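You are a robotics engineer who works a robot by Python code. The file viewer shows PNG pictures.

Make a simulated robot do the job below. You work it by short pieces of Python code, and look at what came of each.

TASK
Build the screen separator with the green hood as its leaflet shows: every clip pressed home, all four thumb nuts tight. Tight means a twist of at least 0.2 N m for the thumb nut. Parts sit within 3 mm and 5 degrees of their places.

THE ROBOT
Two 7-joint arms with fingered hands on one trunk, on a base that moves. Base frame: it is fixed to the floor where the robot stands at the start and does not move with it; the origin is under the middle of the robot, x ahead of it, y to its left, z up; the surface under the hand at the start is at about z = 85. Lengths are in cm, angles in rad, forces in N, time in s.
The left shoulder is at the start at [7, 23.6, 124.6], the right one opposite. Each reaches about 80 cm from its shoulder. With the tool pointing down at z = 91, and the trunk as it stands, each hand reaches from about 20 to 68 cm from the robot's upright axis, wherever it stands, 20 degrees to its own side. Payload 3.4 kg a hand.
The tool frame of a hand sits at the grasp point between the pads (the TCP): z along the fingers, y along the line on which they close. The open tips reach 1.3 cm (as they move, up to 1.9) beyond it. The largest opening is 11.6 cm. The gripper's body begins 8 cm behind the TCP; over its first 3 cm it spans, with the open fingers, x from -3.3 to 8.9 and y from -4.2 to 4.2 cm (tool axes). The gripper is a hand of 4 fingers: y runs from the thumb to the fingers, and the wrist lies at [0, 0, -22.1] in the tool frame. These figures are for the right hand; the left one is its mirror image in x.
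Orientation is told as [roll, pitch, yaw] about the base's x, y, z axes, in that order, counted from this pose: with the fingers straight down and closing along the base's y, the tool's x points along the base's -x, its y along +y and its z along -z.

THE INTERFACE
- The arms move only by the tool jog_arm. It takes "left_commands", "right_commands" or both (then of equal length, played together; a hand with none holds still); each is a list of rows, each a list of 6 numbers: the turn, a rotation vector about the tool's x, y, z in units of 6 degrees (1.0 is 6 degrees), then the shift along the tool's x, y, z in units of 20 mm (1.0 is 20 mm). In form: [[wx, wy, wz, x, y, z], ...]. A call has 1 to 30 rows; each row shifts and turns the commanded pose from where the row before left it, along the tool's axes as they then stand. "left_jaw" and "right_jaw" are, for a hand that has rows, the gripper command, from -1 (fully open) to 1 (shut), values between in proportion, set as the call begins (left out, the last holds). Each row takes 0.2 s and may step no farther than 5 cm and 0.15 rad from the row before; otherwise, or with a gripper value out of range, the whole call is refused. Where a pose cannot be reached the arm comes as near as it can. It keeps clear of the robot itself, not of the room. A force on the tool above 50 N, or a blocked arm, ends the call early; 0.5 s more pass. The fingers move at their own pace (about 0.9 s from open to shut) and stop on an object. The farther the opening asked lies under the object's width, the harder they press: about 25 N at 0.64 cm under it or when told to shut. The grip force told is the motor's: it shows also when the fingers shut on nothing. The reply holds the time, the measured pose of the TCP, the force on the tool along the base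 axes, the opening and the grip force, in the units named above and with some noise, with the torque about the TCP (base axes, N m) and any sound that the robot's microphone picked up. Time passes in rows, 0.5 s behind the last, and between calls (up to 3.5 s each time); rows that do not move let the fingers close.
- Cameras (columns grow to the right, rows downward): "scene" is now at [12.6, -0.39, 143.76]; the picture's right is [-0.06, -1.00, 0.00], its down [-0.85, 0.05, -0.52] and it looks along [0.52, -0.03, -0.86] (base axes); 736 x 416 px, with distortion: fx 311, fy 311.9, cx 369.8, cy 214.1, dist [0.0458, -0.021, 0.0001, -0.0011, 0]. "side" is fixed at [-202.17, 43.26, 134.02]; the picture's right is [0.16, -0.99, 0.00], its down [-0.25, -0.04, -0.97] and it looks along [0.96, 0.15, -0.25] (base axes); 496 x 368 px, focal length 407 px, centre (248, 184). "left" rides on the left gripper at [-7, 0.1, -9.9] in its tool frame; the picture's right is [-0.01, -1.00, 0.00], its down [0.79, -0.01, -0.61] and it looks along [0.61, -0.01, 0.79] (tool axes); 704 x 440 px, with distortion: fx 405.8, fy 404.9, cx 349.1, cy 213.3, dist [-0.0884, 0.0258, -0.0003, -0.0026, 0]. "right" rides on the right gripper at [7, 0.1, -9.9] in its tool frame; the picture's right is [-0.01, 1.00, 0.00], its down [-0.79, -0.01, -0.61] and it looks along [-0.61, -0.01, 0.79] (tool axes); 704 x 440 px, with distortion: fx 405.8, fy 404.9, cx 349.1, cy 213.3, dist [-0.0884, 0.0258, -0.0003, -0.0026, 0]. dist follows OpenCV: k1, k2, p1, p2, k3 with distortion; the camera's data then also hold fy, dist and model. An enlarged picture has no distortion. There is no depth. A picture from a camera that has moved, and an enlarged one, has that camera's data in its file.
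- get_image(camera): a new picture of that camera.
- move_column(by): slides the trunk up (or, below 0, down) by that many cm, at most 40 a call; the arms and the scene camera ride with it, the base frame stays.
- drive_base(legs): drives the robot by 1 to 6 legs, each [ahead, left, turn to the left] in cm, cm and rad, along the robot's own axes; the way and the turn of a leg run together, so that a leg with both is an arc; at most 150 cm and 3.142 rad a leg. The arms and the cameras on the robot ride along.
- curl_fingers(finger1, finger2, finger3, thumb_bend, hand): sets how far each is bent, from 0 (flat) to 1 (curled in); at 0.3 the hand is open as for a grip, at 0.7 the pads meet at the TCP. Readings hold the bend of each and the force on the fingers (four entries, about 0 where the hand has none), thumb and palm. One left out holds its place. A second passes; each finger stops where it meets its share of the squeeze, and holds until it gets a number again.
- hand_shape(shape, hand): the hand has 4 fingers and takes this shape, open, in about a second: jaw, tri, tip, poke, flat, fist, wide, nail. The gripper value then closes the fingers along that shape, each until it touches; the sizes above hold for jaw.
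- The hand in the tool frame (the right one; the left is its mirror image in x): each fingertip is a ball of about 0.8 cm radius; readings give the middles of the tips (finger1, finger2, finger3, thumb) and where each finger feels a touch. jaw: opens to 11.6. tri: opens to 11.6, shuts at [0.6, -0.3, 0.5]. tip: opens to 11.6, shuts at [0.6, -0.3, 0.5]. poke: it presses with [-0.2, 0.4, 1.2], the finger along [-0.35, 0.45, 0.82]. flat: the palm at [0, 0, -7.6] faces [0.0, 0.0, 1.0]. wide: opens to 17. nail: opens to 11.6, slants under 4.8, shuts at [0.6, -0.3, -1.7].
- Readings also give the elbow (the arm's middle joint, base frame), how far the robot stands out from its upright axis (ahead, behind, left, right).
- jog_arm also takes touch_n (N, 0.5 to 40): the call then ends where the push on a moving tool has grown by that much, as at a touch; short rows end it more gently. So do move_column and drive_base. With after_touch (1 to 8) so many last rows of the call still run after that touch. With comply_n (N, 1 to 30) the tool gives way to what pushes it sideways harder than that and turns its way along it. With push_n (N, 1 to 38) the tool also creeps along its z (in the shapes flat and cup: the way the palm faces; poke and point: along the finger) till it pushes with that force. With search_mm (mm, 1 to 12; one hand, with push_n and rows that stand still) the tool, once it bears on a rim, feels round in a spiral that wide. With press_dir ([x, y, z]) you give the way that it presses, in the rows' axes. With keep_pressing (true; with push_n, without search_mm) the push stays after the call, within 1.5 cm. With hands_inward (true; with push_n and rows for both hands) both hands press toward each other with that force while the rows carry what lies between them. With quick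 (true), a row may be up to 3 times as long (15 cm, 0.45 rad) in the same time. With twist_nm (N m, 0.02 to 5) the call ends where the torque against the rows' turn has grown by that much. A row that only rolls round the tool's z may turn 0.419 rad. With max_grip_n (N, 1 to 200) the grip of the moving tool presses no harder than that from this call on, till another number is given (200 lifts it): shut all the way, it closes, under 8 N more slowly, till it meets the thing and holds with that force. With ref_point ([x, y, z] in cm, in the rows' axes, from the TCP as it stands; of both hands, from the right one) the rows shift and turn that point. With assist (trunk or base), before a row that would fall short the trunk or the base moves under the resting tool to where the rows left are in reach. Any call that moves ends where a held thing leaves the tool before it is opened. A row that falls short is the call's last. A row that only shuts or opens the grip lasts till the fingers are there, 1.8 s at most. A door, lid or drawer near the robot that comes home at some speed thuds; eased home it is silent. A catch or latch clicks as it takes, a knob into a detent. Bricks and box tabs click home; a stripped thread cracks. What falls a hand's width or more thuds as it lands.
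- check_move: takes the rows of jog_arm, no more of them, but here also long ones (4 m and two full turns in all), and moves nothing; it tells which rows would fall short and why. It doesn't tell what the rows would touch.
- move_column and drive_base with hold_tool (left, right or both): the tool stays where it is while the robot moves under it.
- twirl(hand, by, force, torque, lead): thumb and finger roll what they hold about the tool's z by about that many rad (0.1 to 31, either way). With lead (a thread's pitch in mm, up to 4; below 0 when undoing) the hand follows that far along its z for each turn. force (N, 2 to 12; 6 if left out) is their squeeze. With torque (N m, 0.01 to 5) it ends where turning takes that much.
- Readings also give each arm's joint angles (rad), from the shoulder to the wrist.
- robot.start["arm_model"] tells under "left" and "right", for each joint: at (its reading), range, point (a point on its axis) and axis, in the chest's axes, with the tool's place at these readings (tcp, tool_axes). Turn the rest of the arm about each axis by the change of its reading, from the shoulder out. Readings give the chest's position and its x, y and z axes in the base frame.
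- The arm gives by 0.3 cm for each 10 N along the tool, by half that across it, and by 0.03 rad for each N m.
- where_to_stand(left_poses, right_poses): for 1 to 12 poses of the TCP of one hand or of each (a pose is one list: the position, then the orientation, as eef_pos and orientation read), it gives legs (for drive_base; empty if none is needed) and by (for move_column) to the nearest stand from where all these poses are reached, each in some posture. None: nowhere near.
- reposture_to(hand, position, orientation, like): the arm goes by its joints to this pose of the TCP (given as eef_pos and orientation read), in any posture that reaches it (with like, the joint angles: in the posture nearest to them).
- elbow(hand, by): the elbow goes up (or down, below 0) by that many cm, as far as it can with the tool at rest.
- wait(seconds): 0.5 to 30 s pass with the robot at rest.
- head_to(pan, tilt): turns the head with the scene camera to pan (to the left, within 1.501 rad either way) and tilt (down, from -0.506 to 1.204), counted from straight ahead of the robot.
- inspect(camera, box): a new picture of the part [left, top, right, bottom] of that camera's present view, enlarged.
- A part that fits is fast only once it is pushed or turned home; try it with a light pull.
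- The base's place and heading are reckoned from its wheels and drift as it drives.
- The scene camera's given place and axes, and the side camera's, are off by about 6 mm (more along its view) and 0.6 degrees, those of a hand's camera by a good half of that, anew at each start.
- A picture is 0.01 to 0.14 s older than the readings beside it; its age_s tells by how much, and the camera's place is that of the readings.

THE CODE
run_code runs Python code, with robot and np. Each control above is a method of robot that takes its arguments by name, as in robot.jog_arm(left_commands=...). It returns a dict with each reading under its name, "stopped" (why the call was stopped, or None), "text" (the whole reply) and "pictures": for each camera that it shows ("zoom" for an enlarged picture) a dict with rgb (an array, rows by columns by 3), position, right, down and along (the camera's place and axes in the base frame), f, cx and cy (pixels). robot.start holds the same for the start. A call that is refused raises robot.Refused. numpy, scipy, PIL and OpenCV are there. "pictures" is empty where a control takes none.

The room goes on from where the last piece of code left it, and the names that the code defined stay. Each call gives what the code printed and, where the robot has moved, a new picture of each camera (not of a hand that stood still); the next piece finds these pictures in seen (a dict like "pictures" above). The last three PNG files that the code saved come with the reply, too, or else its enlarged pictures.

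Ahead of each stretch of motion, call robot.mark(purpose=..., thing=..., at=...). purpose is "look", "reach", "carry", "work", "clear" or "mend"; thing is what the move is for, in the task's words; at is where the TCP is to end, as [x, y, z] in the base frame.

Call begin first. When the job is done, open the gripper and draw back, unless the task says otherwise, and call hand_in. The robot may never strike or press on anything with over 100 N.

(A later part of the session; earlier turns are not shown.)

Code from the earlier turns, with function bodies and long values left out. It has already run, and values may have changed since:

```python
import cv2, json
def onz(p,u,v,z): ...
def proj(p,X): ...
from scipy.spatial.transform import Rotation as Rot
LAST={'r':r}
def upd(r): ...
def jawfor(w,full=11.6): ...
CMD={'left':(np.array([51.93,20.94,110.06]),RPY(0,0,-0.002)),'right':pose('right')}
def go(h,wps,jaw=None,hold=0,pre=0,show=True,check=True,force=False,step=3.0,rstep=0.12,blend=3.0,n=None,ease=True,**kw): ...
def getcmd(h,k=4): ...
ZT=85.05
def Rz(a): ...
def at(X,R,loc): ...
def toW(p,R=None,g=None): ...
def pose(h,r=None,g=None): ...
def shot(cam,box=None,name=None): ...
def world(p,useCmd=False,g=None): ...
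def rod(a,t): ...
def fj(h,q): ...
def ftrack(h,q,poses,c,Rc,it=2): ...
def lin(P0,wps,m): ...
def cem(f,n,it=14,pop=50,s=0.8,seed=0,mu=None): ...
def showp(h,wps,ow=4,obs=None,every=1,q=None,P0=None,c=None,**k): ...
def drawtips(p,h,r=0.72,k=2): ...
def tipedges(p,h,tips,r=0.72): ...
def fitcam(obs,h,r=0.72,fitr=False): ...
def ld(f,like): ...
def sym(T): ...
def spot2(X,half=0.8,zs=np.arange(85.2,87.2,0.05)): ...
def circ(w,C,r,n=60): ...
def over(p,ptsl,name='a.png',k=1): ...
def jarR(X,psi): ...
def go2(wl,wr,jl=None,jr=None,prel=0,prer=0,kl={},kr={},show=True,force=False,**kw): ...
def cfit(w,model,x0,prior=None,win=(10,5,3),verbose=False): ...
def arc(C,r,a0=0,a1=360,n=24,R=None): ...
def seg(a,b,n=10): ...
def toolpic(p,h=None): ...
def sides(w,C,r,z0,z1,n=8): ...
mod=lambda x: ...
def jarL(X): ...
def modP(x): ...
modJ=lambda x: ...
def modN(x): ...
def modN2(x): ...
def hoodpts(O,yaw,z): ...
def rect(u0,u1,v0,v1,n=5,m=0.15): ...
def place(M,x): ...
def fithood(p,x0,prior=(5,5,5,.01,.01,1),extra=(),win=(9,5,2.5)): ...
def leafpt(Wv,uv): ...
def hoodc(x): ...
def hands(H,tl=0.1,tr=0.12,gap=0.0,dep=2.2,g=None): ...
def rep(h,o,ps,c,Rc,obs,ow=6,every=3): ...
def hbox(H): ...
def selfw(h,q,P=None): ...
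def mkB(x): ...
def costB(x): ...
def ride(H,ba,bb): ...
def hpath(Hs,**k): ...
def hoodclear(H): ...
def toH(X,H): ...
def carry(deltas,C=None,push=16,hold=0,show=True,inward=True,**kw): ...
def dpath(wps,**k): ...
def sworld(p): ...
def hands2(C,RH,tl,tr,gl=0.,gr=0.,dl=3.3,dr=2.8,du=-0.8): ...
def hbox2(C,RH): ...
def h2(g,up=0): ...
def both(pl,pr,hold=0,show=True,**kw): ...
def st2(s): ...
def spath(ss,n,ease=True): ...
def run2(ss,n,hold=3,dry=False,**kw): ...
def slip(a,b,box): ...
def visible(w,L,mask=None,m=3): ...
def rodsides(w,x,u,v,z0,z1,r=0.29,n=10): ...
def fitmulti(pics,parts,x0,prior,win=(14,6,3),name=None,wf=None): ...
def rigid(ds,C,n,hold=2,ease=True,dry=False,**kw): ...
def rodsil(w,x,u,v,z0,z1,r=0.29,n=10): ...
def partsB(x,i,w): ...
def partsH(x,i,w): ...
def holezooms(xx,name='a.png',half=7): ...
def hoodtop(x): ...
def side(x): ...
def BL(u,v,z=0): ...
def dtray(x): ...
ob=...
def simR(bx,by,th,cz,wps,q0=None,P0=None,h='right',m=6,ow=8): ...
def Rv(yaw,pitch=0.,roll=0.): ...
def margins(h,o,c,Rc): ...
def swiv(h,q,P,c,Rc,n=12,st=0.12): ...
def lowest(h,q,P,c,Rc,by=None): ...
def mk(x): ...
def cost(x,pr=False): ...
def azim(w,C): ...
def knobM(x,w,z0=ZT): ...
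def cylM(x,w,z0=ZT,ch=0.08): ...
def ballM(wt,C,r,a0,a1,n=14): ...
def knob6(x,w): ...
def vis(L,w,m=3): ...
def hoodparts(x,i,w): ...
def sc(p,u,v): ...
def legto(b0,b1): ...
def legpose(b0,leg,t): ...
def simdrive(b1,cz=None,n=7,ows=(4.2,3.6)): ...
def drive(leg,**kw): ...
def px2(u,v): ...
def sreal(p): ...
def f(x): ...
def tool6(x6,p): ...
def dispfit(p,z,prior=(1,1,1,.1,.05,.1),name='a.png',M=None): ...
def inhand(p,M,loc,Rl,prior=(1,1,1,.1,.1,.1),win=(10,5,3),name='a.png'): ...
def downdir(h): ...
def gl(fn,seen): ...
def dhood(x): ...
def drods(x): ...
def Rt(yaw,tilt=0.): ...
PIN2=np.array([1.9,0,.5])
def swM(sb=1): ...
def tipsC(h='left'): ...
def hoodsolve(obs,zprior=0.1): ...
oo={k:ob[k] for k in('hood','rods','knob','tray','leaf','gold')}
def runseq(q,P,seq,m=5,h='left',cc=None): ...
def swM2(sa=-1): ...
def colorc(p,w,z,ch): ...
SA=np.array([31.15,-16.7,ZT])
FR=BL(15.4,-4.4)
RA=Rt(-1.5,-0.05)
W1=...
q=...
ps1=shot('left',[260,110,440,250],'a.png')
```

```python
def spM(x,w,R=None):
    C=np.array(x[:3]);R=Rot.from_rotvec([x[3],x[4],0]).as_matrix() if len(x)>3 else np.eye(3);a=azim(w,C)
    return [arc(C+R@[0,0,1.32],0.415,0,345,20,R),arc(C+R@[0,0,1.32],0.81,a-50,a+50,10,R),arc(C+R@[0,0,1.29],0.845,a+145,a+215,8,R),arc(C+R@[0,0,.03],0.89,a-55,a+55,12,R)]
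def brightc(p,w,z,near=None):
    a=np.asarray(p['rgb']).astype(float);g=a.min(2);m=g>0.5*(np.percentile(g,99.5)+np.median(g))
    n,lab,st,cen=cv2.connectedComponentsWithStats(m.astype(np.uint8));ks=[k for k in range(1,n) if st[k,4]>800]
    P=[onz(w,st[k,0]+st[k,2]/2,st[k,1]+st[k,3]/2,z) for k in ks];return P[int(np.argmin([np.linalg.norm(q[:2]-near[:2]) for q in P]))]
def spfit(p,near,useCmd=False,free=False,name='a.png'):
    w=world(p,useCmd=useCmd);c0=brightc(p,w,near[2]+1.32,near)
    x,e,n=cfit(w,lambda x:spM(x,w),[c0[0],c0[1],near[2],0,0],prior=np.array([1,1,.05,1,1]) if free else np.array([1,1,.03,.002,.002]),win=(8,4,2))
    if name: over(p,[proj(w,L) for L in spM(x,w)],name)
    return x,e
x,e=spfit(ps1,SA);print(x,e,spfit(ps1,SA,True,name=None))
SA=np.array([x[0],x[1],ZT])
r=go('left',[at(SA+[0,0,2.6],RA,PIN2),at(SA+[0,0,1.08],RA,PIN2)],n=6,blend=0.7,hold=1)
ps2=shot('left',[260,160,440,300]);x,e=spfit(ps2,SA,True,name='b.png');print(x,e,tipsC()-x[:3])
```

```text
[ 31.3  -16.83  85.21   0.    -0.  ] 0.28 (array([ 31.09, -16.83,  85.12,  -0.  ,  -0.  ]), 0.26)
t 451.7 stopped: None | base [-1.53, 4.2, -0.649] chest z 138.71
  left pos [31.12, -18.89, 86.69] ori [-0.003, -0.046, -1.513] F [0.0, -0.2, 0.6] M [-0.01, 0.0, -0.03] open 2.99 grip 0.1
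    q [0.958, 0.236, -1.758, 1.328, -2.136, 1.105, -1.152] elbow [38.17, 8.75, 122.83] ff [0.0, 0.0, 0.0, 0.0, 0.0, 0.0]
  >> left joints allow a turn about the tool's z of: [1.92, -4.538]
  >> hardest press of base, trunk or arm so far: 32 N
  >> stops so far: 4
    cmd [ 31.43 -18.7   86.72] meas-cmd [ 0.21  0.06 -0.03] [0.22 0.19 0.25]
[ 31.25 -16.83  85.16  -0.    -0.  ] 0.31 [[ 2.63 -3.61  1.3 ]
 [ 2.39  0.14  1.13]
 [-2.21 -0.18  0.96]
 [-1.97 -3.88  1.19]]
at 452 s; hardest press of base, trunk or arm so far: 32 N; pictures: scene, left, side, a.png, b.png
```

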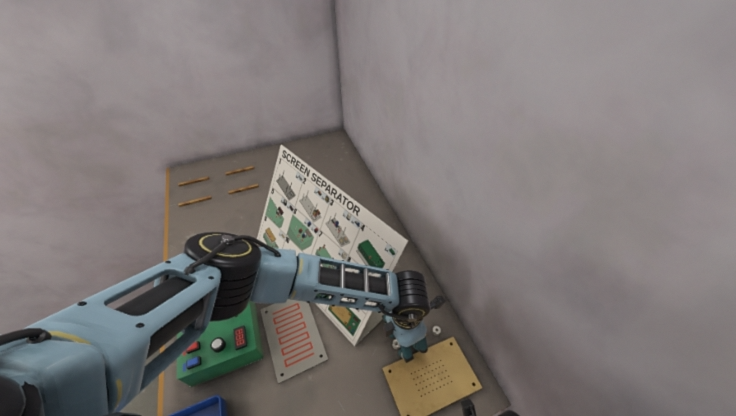

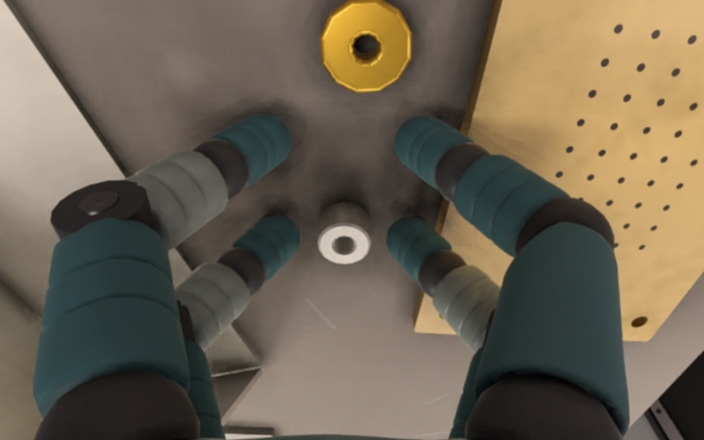

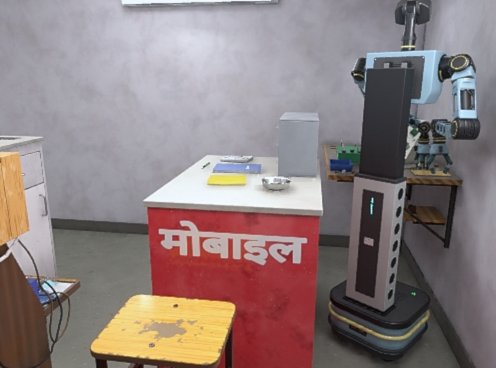

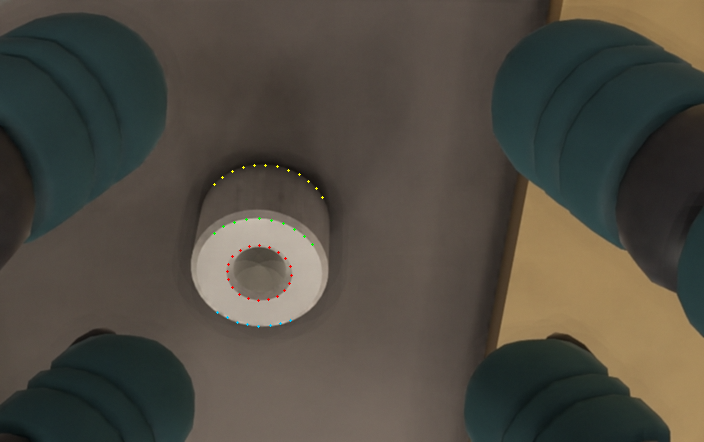

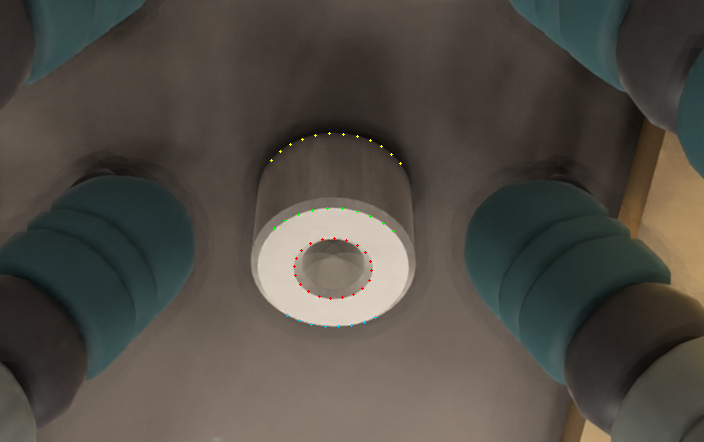

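```python
r=upd(robot.curl_fingers(finger2=0.74,finger3=0.74,hand='left'));print(r['left_finger forces'],r['left_fingertips'],r['left_touch'])
ps2=shot('left',[260,160,440,300]);x,e=spfit(ps2,SA+[0,0,.12],True,free=True,name='b.png');print(x,e)
P_,R_=CMD['left'];SPl=R_.T@(x[:3]-P_);print(SPl)
assert min(r['left_finger forces'][1:3])>3 and abs(SPl[0]-1.9)<0.35
FR=BL(15.4,-4.4)
Wc=[at(SA+[-0.8,-0.2,4],RA,SPl),(np.array([27.5,-14,93.]),RA),(np.array([28.5,-6,95.5]),RA),(np.array([42,6,99.5]),RA),(np.array([58,11,100.]),RA),at(FR+[0,0,3.78+1.3],RA,SPl)]
q=showp('left',Wc,ow=3.0,every=2,obs={k:ob[k] for k in('leaf','rods','hood')},blend=2,step=3.8)
```

```text
[0.1, 5.6, 5.6, 0.1, 0.0, 0.1] [[-1.9, 2.31, 0.36], [1.88, 1.45, 0.36], [1.93, -1.43, 0.41], [-1.84, -2.29, 0.47]] [None, [1.83, 0.78, 0.35], [1.86, -0.81, 0.41], None]
[ 31.28 -16.83  85.19  -0.01   0.  ] 0.23
[ 1.95 -0.02  1.44]
0 [ 31.  -18.8  88.7] [ 0.99  0.25 -1.75  1.39 -2.13  1.15 -1.13] el [ 38.   9. 123.] self 13.4 leaf:2.8pal rods:23.1elb hood:25.0elb
2 [ 28.1 -14.8  92.6] [ 1.03  0.4  -1.76  1.73 -2.18  1.25 -0.96] el [ 41.  12. 125.] self 14.4 leaf:3.2knu rods:23.2elb hood:24.6knu
4 [28.2 -8.1 94.8] [ 1.05  0.63 -1.8   2.03 -2.24  1.27 -0.9 ] el [ 42.  18. 126.] self 12.4 leaf:5.0j2 rods:24.5elb hood:19.0knu
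6 [32.2 -2.7 96.6] [ 1.1   0.89 -1.82  2.17 -2.21  1.22 -1.01] el [ 43.  25. 129.] self 12.6 leaf:7.2tip rods:18.4knu hood:13.4tip
8 [37.5  2.  98.2] [ 1.16  1.13 -1.81  2.21 -2.12  1.16 -1.23] el [ 42.  31. 133.] self 14.7 leaf:10.0tip rods:12.5j2 hood:8.9tip
10 [43.   6.2 99.5] [ 1.21  1.32 -1.8   2.15 -1.99  1.11 -1.5 ] el [ 40.  35. 135.] self 19.0 leaf:12.2tip rods:6.9tip hood:7.0tip
12 [49.9  8.5 99.7] [ 1.25  1.34 -1.77  1.95 -1.83  1.08 -1.77] el [ 40.  35. 135.] self 24.3 leaf:11.8tip rods:4.8tip hood:6.5tip
14 [56.8 10.6 99.9] [ 1.27  1.3  -1.74  1.68 -1.69  1.09 -2.03] el [ 41.  34. 135.] self 25.9 leaf:11.3tip rods:5.2tip hood:6.6tip
16 [62.7 12.5 98.9] [ 1.26  1.19 -1.72  1.37 -1.56  1.08 -2.26] el [ 42.  32. 134.] self 25.1 leaf:10.3tip rods:1.7tip hood:5.5tip
17 [63.9 12.8 98.6] [ 1.25  1.16 -1.72  1.29 -1.54  1.08 -2.32] el [ 42.  31. 134.] self 24.9 leaf:10.0tip rods:2.1tip hood:5.3tip
at 453 s; hardest press of base, trunk or arm so far: 32 N; pictures: scene, side, b.png
```

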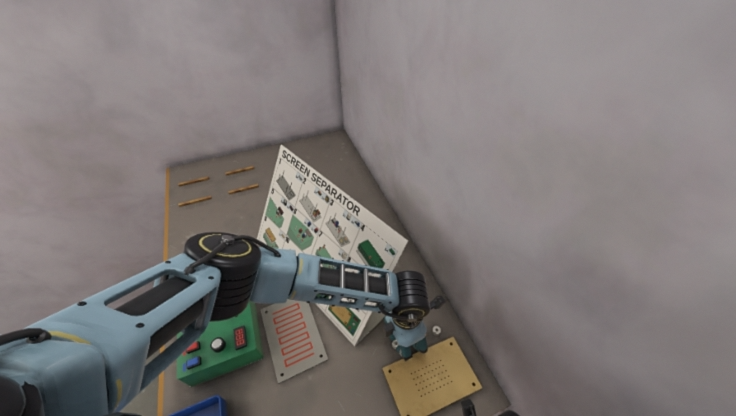

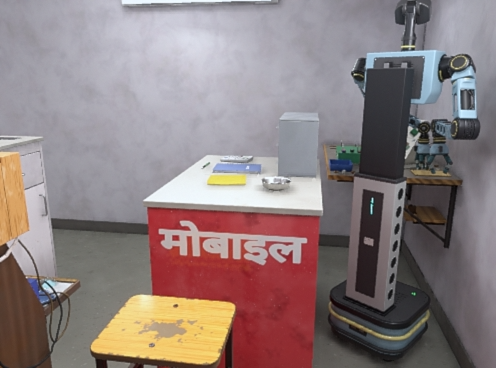

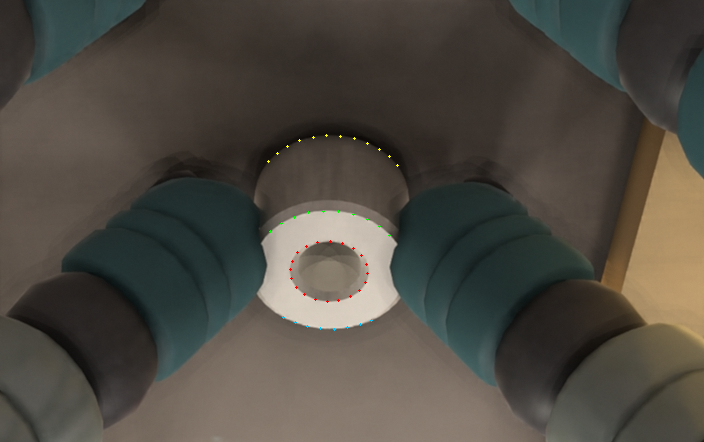

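```python
robot.mark(purpose='carry',thing='white spacer',at=[float(v) for v in at(FR,RA,SPl)[0]])
r=go('left',Wc,blend=2,step=3.8,hold=3)
ps3=shot('left',[270,90,420,280],'a.png')
```

```text
t 457.6 stopped: None | base [-1.53, 4.2, -0.649] chest z 138.75
  left pos [63.84, 12.43, 98.79] ori [-0.003, -0.046, -1.513] F [-0.4, 0.3, 0.7] M [-0.02, -0.01, -0.02] open 3.07 grip 5.3
    q [1.236, 1.187, -1.689, 1.321, -1.552, 1.089, -2.304] elbow [42.74, 31.14, 134.23] ff [0.0, 5.7, 5.7, 0.0, 0.1, 0.0]
  >> left_mean force: [0.38, 0.16, -0.16]
  >> left_touch: [-, [1.77, 0.95, 0.42], [1.91, -0.82, 0.43], -]
  >> right_mean force: [0.3, 0.11, 0.03]
  >> left joints allow a turn about the tool's z of: [0.698, -5.236]
  >> hardest press of base, trunk or arm so far: 32 N
  >> stops so far: 4
    cmd [63.92 12.83 98.64] meas-cmd [-0.11  0.42  0.15] [0.22 0.19 0.25]
at 458 s; hardest press of base, trunk or arm so far: 32 N; pictures: scene, left, side, a.png
```

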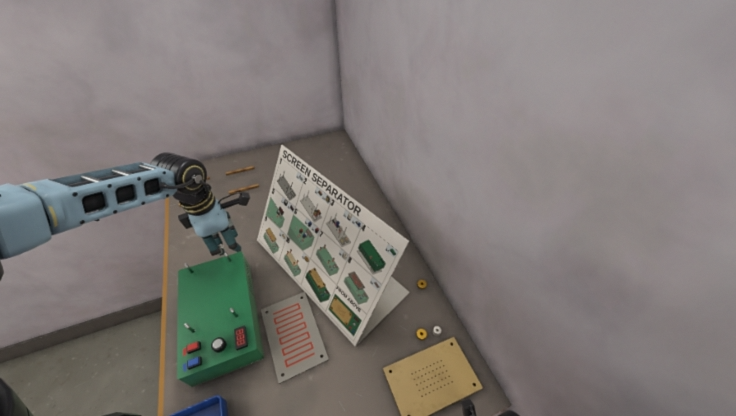

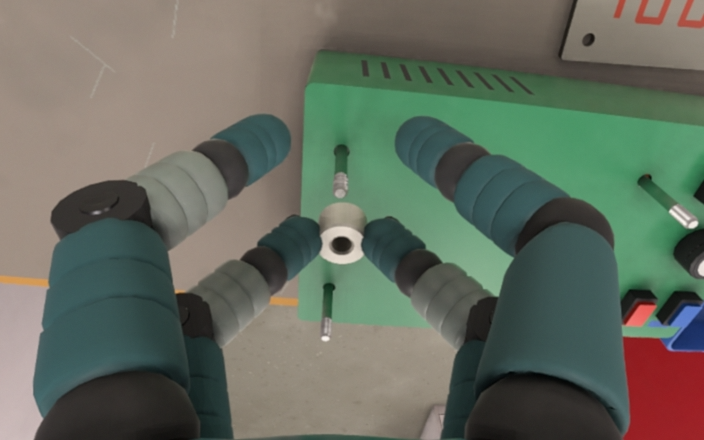

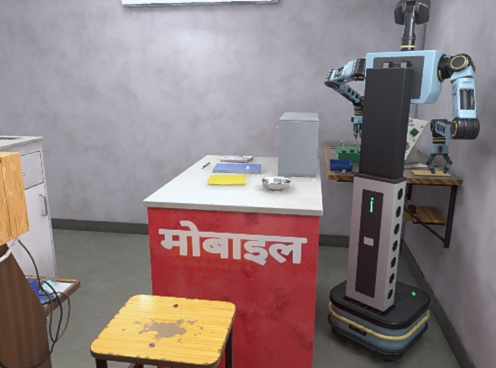

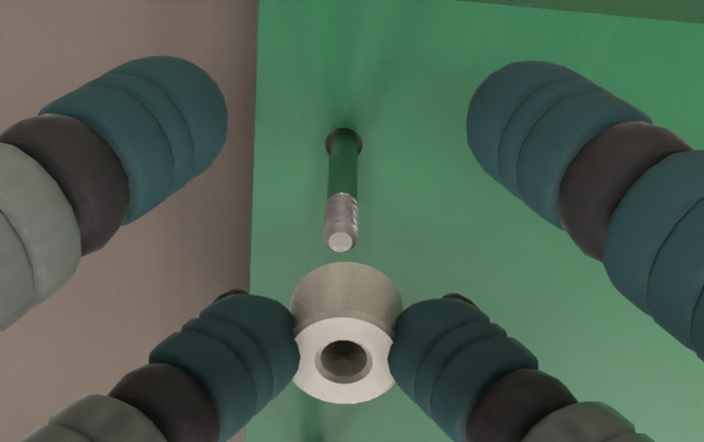

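```python
pz1=shot('left',[290,275,370,350],'b.png');pz2=shot('left',[625,165,704,240],'c.png')
ps4=shot('left',[285,135,400,275],'a.png')
```

```text
at 458 s; hardest press of base, trunk or arm so far: 32 N; pictures: b.png, c.png, a.png
```

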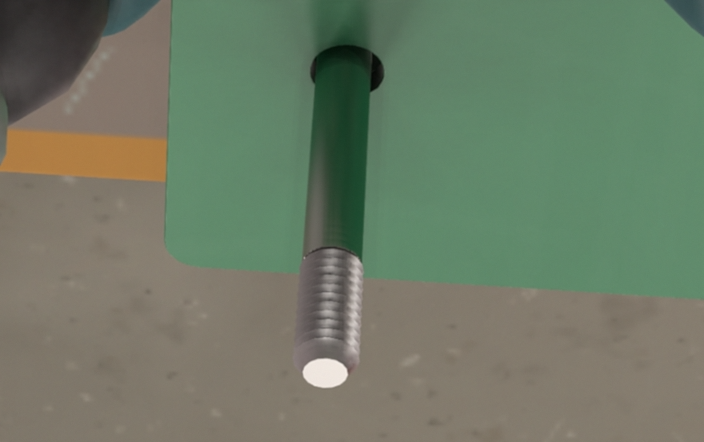

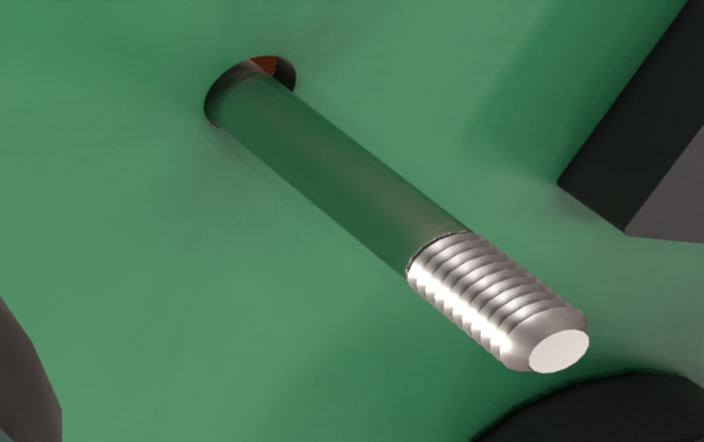

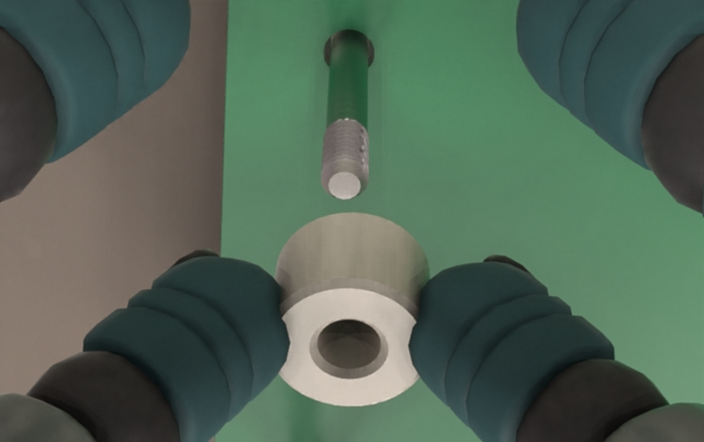

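```python
RH=3.78
xh,res=hoodsolve([(ps4,(15.4,-4.4,RH),(344.5,185)),(pz1,(15.4,4.4,RH),(325.5,373)),(pz2,(0,-4.4,RH),(559,351))],zprior=1);print(xh,res)
xh2,res=hoodsolve([(ps4,(15.4,-4.4,0),(349,52)),(pz1,(15.4,4.4,0),(347,71)),(pz2,(0,-4.4,0),(250,93))],zprior=1);print(xh2,res)
RT_=onz(world(ps4,useCmd=True),344.5,185,xh[2]+RH);print('rod top',RT_)
def spin(p,loc):
    w=world(p,useCmd=True);P_,R_=p['cmd'][p['cam']];c=P_+R_@loc
    x,e,n=cfit(w,lambda x:spM(x,w),np.r_[c,0,0],prior=np.array([1,1,.05,1,1]),win=(8,4,2));over(p,[proj(w,L) for L in spM(x,w)],'a.png');return x,e,R_.T@(x[:3]-P_)
print(spin(ps4,SPl))
```

```text
[48.64 19.11 91.71 -0.02] [-0.02 -0.01  0.01  0.01  0.01 -0.  ]
[48.64 19.01 91.78 -0.01] [-0.01 -0.    0.01  0.01  0.   -0.  ]
rod top [63.95 14.45 95.49]
(array([63.8 , 14.67, 97.09, -0.02,  0.01]), 0.23, array([1.92, 0.01, 1.45]))
at 458 s; hardest press of base, trunk or arm so far: 32 N; pictures: a.png
```

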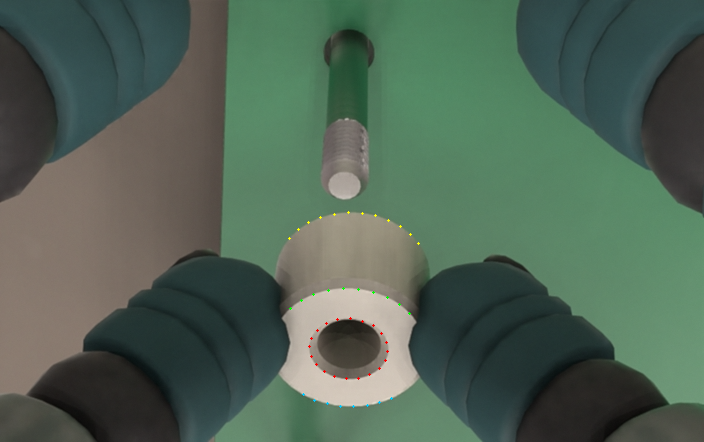

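```python
SPl=np.array([1.92,0.01,1.45]);T=np.array([63.96,14.45,91.75])
r=go('left',[at(T+[0,0,4.15],RA,SPl)],n=3,show=False)
r=go('left',[at(T+[0,0,3.1],RA,SPl),at(T+[0,0,0.05],RA,SPl)],n=12,ease=False,blend=0.01,touch_n=3)
p_,R_=pose('left');print('bottom',p_+R_@SPl)
ps4=shot('left',[270,150,420,290],'a.png')
```

```text
t 461.7 stopped: stopped in row 12 (left hand): the force on the tool changed by as much as was asked; the commanded pose now lies on the row's line, as far along as the tool got | base [-1.53, 4.2, -0.649] chest z 138.74
  left pos [64.17, 11.9, 93.78] ori [-0.005, -0.044, -1.51] F [-0.5, 1.5, 1.2] M [0.04, 0.0, 0.0] open 3.07 grip 6.1
    q [1.133, 1.072, -1.695, 1.162, -1.525, 0.99, -2.351] elbow [43.4, 28.44, 131.65] ff [0.1, 5.9, 6.5, 0.0, 0.0, 0.0]
  >> left_touch: [-, [1.79, 1.03, 0.42], [1.92, -0.83, 0.4], -]
  >> left joints allow a turn about the tool's z of: [0.524, -5.236]
  >> hardest press of base, trunk or arm so far: 32 N
  >> stops so far: 4
  >> stopped in row 12 (left hand): the force on the tool changed by as much as was asked; the commanded pose now lies on the row's line, as far along as the tool got
bottom [64.01 14.58 92.25]
at 462 s; hardest press of base, trunk or arm so far: 32 N; pictures: scene, left, side, a.png
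```

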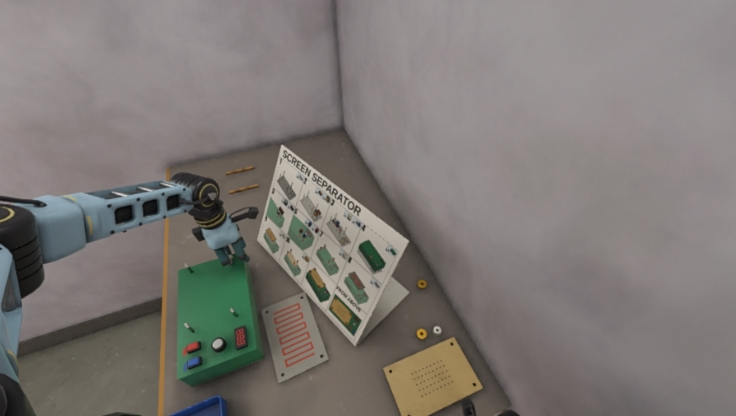

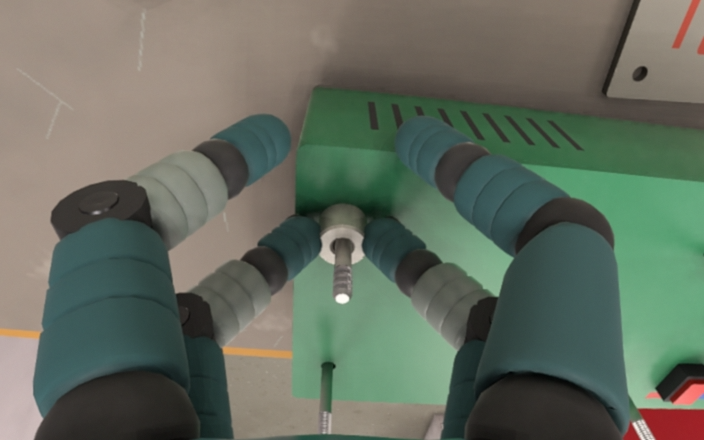

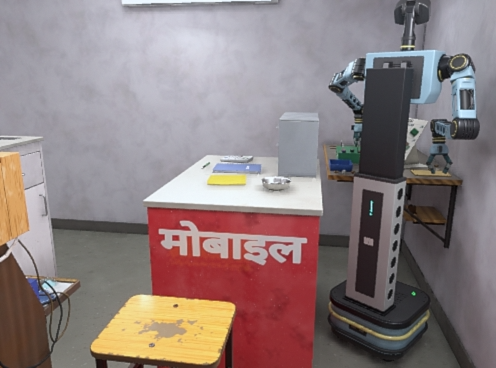

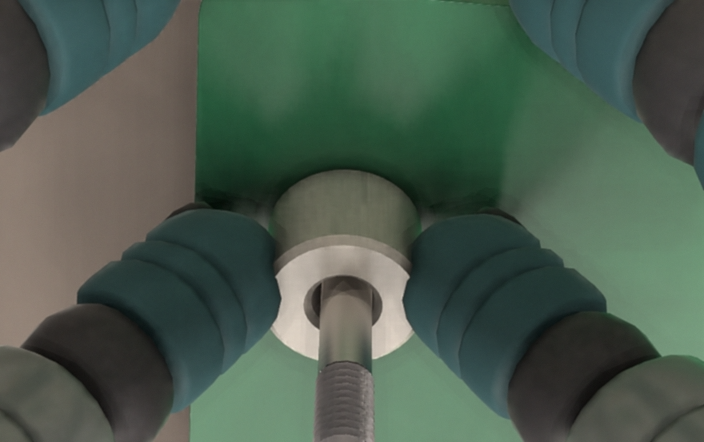

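```python
def resync(h='left'):
    """take the commanded orientation from the readings (they are steady) and the position from the planner"""
    p,R,e=getcmd(h,k=6);pw,Rw_=toW(p,R);CMD[h]=(pw,Rw_);return pw-pose(h)[0],np.degrees(Rot.from_matrix(pose(h)[1]@Rw_.T).as_rotvec())
print(resync())
PIN1=np.array([-1.86,0,.5]);SB=np.array([30.5,-26.72,ZT]);RBs=Rt(0.97,0.25)
ob['nutA']=lambda p:np.hypot(max(0,np.linalg.norm(p[:2]-[31.05,-23.35])-1.25),max(0,p[2]-85.76))
o2={k:ob[k] for k in('leaf','rods','wall','gold','nutA')}
p0,Rc_=CMD['left']
W1=[(p0+[0,0,5.2],Rc_),(np.array([48,7,99.5]),Rv(-0.6)),(np.array([28,-7,95.]),Rt(0.4,0.1)),(np.array([25.5,-19,92.]),Rt(0.9,0.22)),at(SB+[-0.6,0.5,4.3],RBs,PIN1)]
q=showp('left',W1+[at(SB+[0,0,1.05],RBs,PIN1)],ow=2.6,every=2,obs=o2,blend=1.6,step=3.8,rstep=0.14);print(selfw('left',q))
```

```text
(array([-0.05,  0.02, -0.05]), array([0.19, 0.25, 0.21]))
0 [64.1 12.7 95.8] [ 1.17  1.1  -1.69  1.2  -1.53  1.03 -2.34] el [ 43.  30. 133.] self 24.2 leaf:8.6tip rods:0.8tip wall:37.5cam gold:40.4knu nutA:44.5knu
2 [61.3 11.8 99. ] [ 1.24  1.21 -1.7   1.44 -1.62  1.09 -2.03] el [ 42.  32. 134.] self 25.2 leaf:10.5tip rods:1.8tip wall:36.5cam gold:39.0knu nutA:43.0knu
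4 [56.4 10.  99.2] [ 1.24  1.26 -1.72  1.67 -1.72  1.1  -1.55] el [ 41.  33. 135.] self 25.6 leaf:10.7cam rods:6.2j2 wall:35.3cam gold:34.7knu nutA:38.8knu
6 [51.6  8.3 99.4] [ 1.23  1.28 -1.73  1.86 -1.82  1.13 -1.09] el [ 41.  34. 135.] self 25.0 leaf:10.9tip rods:4.8tip wall:34.4cam gold:30.7j2 nutA:35.2knu
8 [46.5  6.  99.2] [ 1.21  1.24 -1.74  2.   -1.9   1.17 -0.63] el [ 41.  33. 134.] self 22.1 leaf:10.4tip rods:6.1j2 wall:33.4cam gold:25.8j2 nutA:31.4j2
10 [41.1  2.2 98. ] [ 1.16  1.11 -1.75  2.06 -1.97  1.19 -0.16] el [ 42.  30. 132.] self 18.9 leaf:8.5tip rods:10.1knu wall:29.8knu gold:19.5tip nutA:25.8j2
12 [35.7 -1.6 96.7] [ 1.1   0.95 -1.74  2.07 -2.04  1.21  0.29] el [ 43.  26. 130.] self 16.0 leaf:6.8j2 rods:15.2knu wall:26.3knu gold:13.8tip nutA:20.6tip
14 [30.3 -5.4 95.5] [ 1.02  0.77 -1.72  2.05 -2.12  1.24  0.72] el [ 43.  22. 127.] self 13.6 leaf:5.2knu rods:20.2cam wall:22.3knu gold:9.5tip nutA:16.4tip
16 [ 27.2 -10.6  94.1] [ 0.94  0.59 -1.67  1.91 -2.15  1.23  1.02] el [ 41.  18. 124.] self 13.4 leaf:4.3knu rods:22.7elb wall:17.3knu gold:7.2tip nutA:11.8tip
18 [ 25.9 -17.   92.5] [ 0.88  0.41 -1.6   1.69 -2.18  1.18  1.23] el [ 39.  14. 122.] self 13.7 leaf:4.6cam rods:21.0elb wall:11.6knu gold:5.2tip nutA:7.2tip
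20 [ 27.3 -23.6  91.1] [ 0.88  0.21 -1.55  1.37 -2.13  1.11  1.2 ] el [ 37.   9. 121.] self 11.6 leaf:2.3cam rods:21.9elb wall:5.5knu gold:3.7tip nutA:3.6tip
22 [ 29.3 -27.9  88.3] [ 0.87  0.02 -1.51  0.98 -2.06  1.02  1.03] el [ 33.   5. 121.] self 9.4 leaf:2.3wri rods:24.4elb wall:1.3knu gold:1.1tip nutA:1.7tip
23 [ 29.6 -28.1  87. ] [ 0.86 -0.02 -1.51  0.9  -2.05  0.99  0.98] el [ 33.   4. 121.] self 8.9 leaf:2.2wri rods:24.8elb wall:1.1knu gold:0.3tip nutA:1.1tip
(np.float64(14.487052671862156), np.float64(2.576194337478878), np.float64(28.58820638416603))
at 462 s; hardest press of base, trunk or arm so far: 32 N; pictures: scene, side
```

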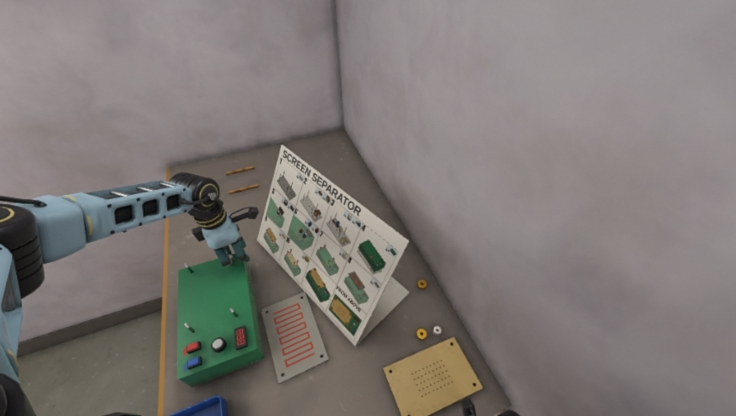

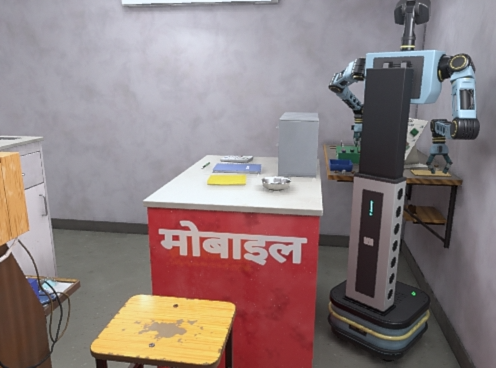

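```python
robot.mark(purpose='clear',thing='white spacer',at=[float(v) for v in W1[0][0]])
r=go('left',[],jaw=jawfor(2.7),hold=1,show=False,max_grip_n=10)
robot.mark(purpose='reach',thing='white spacer',at=[float(v) for v in at(SB+[0,0,1.05],RBs,PIN1)[0]])
W1[0]=(p0+[0,0,5.6],Rc_)
r=go('left',W1,blend=1.4,step=3.8,rstep=0.14,hold=2)
ps1=shot('left',[260,30,440,170],'a.png')
```

```text
t 468.4 stopped: None | base [-1.53, 4.2, -0.649] chest z 138.25
  left pos [28.29, -27.64, 90.29] ori [0.001, 0.251, 0.954] F [-0.5, 0.6, 0.5] M [-0.03, 0.01, 0.03] open 2.36 grip 0.1
    q [0.88, 0.098, -1.485, 1.175, -2.11, 1.1, 1.126] elbow [35.13, 6.0, 120.83] ff [0.1, 1.3, 1.2, 0.1, 0.1, 0.0]
  >> left_mean force: [0.15, -0.36, -0.32]
  >> left_touch: [-, [1.81, 0.84, 0.46], [1.91, -0.79, 0.42], -]
  >> right_mean force: [0.2, 0.07, 0.02]
  >> left joints allow a turn about the tool's z of: [4.189, -2.094]
  >> hardest press of base, trunk or arm so far: 32 N
  >> stops so far: 4
    cmd [ 28.95 -27.6   90.29] meas-cmd [ 0.02  0.17 -0.  ] [-0.02  0.08  0.07]
at 468 s; hardest press of base, trunk or arm so far: 32 N; pictures: scene, left, side, a.png
```

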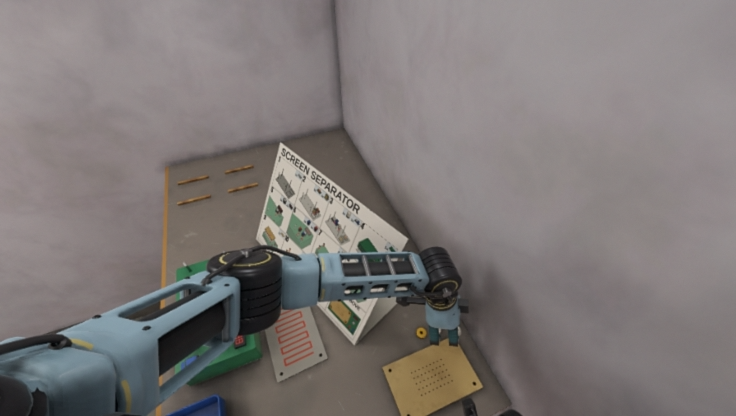

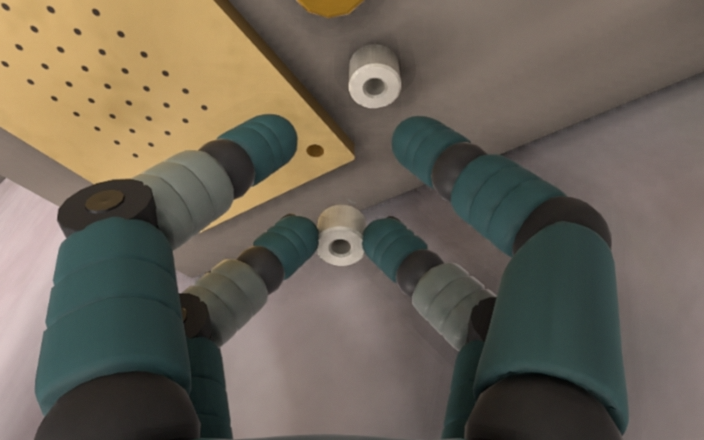

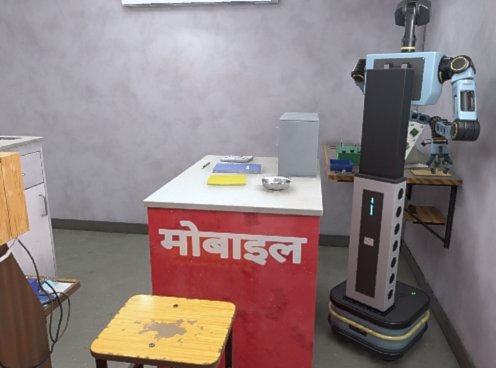

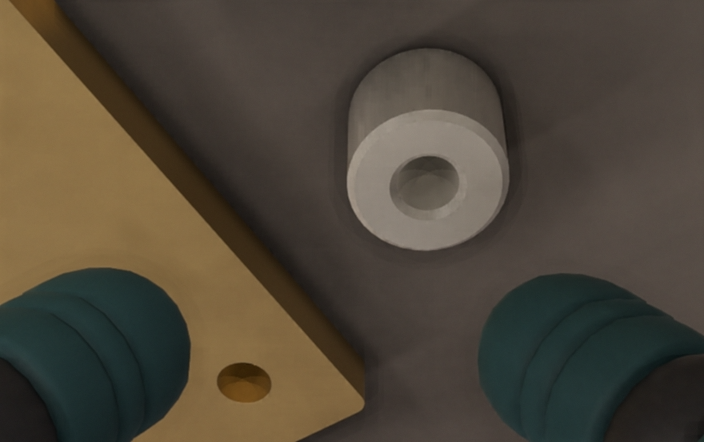

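```python
print(LAST['r']['left_fingertips'])
x,e=spfit(ps1,SB,True);print(x,e,spfit(ps1,SB,False,name=None))
SB=np.array([x[0],x[1]+0.05,ZT])
robot.mark(purpose='reach',thing='white spacer',at=[float(v) for v in at(SB+[0,0,1.05],RBs,PIN1)[0]])
r=go('left',[at(SB+[0,0,2.6],RBs,PIN1),at(SB+[0,0,1.08],RBs,PIN1)],n=6,blend=0.7,hold=1,max_grip_n=40)
ps2=shot('left',[260,70,440,280]);x,e=spfit(ps2,SB,True,name='b.png');print(x,e,(tipsC()-x[:3])@Rz(0.97))
```

```text
[[-1.91, 2.07, 0.43], [1.88, 1.66, 0.53], [1.97, -1.36, 0.43], [-1.96, -2.2, 0.49]]
[ 30.62 -27.    85.14   0.    -0.  ] 0.26 (array([ 30.63, -26.83,  85.13,   0.  ,  -0.  ]), 0.29)
t 470.2 stopped: None | base [-1.53, 4.2, -0.649] chest z 138.25
  left pos [28.91, -28.44, 87.26] ori [0.001, 0.249, 0.954] F [0.1, -0.1, 0.4] M [-0.01, 0.0, -0.01] open 2.4 grip 0.0
    q [0.852, 0.005, -1.485, 0.962, -2.086, 1.021, 1.014] elbow [33.07, 4.18, 120.43] ff [0.0, 1.2, 1.1, 0.0, 0.1, 0.0]
  >> left_touch: [-, [1.83, 0.9, 0.36], [1.95, -0.83, 0.44], -]
  >> left joints allow a turn about the tool's z of: [4.014, -2.094]
  >> hardest press of base, trunk or arm so far: 32 N
  >> stops so far: 4
    cmd [ 29.67 -28.33  87.07] meas-cmd [-0.07  0.11  0.19] [0.08 0.01 0.07]
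[ 30.56 -26.86  84.49  -0.    -0.  ] 0.56 [[ 0.02  1.97  1.69]
 [-3.58  1.46  2.72]
 [-3.61 -1.66  2.62]
 [ 0.06 -2.3   1.62]]
at 470 s; hardest press of base, trunk or arm so far: 32 N; pictures: scene, left, side, a.png, b.png
```

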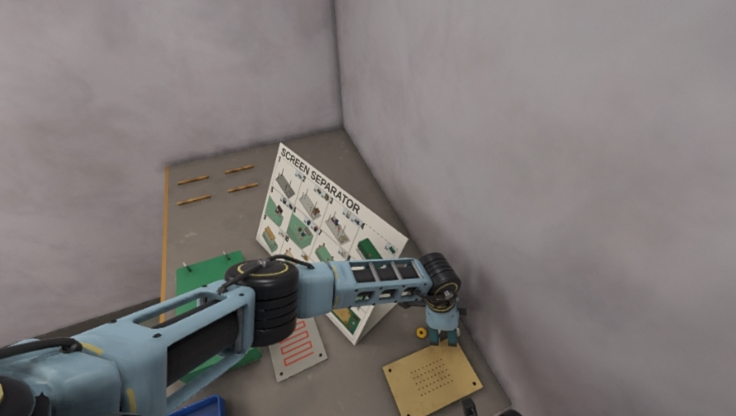

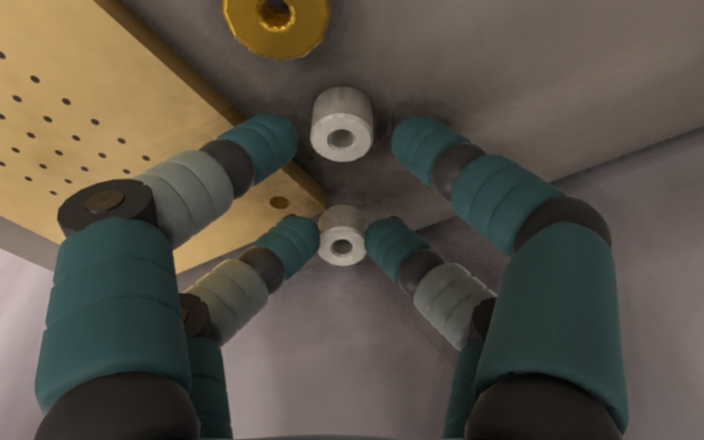

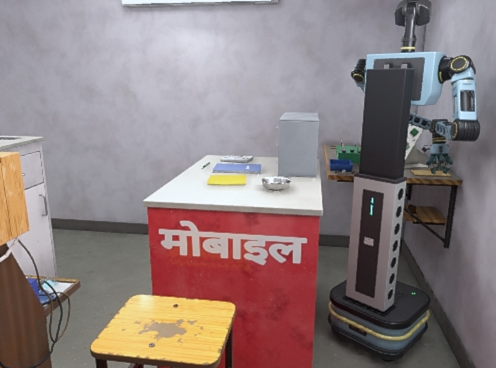

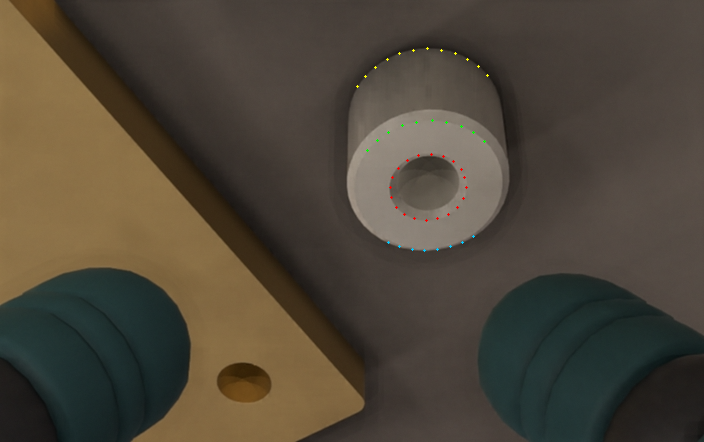

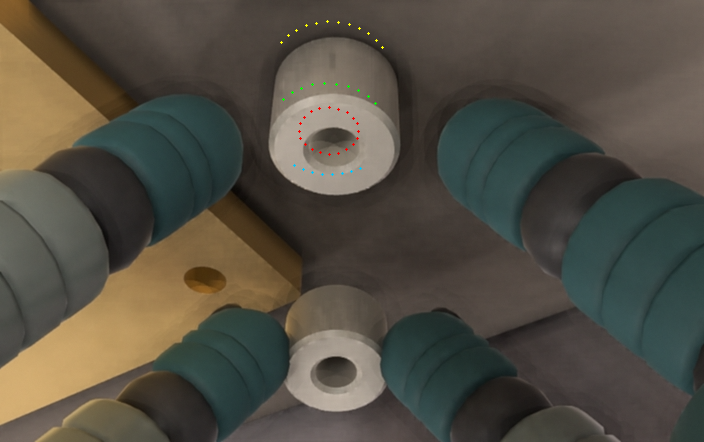

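```python
def spfit2(p,uv,z,free=False,name='a.png',R=None):
    w=world(p,useCmd=True);c0=onz(w,*uv,z+1.32)
    x,e,n=cfit(w,lambda x:spM(x,w),[c0[0],c0[1],z,0,0],prior=np.array([1,1,.1,1,1]) if free else np.array([1,1,.1,.002,.002]),win=(6,4,2))
    if name: over(p,[proj(w,L) for L in spM(x,w)],name)
    P_,R_=p['cmd'][p['cam']];return x,e,R_.T@(x[:3]-P_)
x,e,l=spfit2(ps2,(333,147),ZT-0.05);print(x,e,l,(tipsC()-x[:3])@Rz(0.97))
```

```text
[ 30.69 -26.82  85.03   0.    -0.  ] 0.25 [-2.28  0.02  1.53] [[-0.08  2.05  1.16]
 [-3.69  1.54  2.18]
 [-3.72 -1.58  2.08]
 [-0.05 -2.22  1.09]]
at 470 s; hardest press of base, trunk or arm so far: 32 N; pictures: a.png
```

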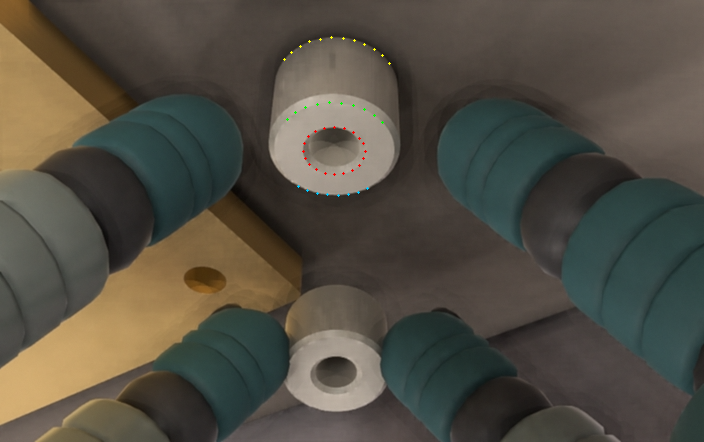

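```python
p0,Rc_=CMD['left']
r=go('left',[(p0+Rz(0.97)@[0.12,0,-0.12],Rc_)],n=1,show=False)
r=upd(robot.curl_fingers(finger1=0.74,finger2=0.74,finger3=0.74,thumb_bend=0.74,hand='left'));print(r['left_finger forces'],r['left_fingertips'],r['left_touch'],r['left_bend'])
ps2=shot('left',[260,70,440,280]);x,e,SPb=spfit2(ps2,(333,150),ZT+0.1,free=True);print(x,e,SPb)
SRb=CMD['left'][1].T@Rot.from_rotvec([x[3],x[4],0]).as_matrix()
P_,R_=CMD['left'];w=world(ps2,useCmd=True)
# first spacer: fit in the tool frame
wt=toolpic(ps2)
def spT(x):
    C=np.array(x[:3]);R=Rot.from_rotvec([x[3],x[4],0]).as_matrix()@np.diag([1,-1,-1.])
    return [arc(C+R@[0,0,1.32],0.415,0,345,20,R),arc(C+R@[0,0,1.32],0.81,130,230,10,R),arc(C+R@[0,0,1.29],0.845,-35,35,8,R),arc(C+R@[0,0,.03],0.89,125,235,12,R)]
xa,e,n=cfit(wt,spT,[1.92,0.01,1.45,0,0.05],prior=np.array([1,1,.05,1,1]),win=(6,4,2));print(xa,e);over(ps2,[proj(wt,L) for L in spT(xa)],'b.png')
```

```text
[11.4, 5.9, 5.9, 0.1, 12.0, 0.0] [[-1.88, 2.01, 0.63], [1.94, 1.35, 0.4], [1.92, -1.46, 0.44], [-1.92, -0.69, 0.43]] [[-1.86, 1.47, 0.59], [1.95, 0.77, 0.4], [1.87, -0.77, 0.38], [-1.81, -0.19, 0.45]] [0.61, 0.66, 0.66, 0.7]
[ 30.66 -26.56  85.05   0.06   0.14] 1.1 [-2.31  0.19  1.38]
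[ 2.08 -0.    1.49  0.05  0.07] 0.5
at 472 s; hardest press of base, trunk or arm so far: 32 N; pictures: scene, left, side, a.png, b.png
```

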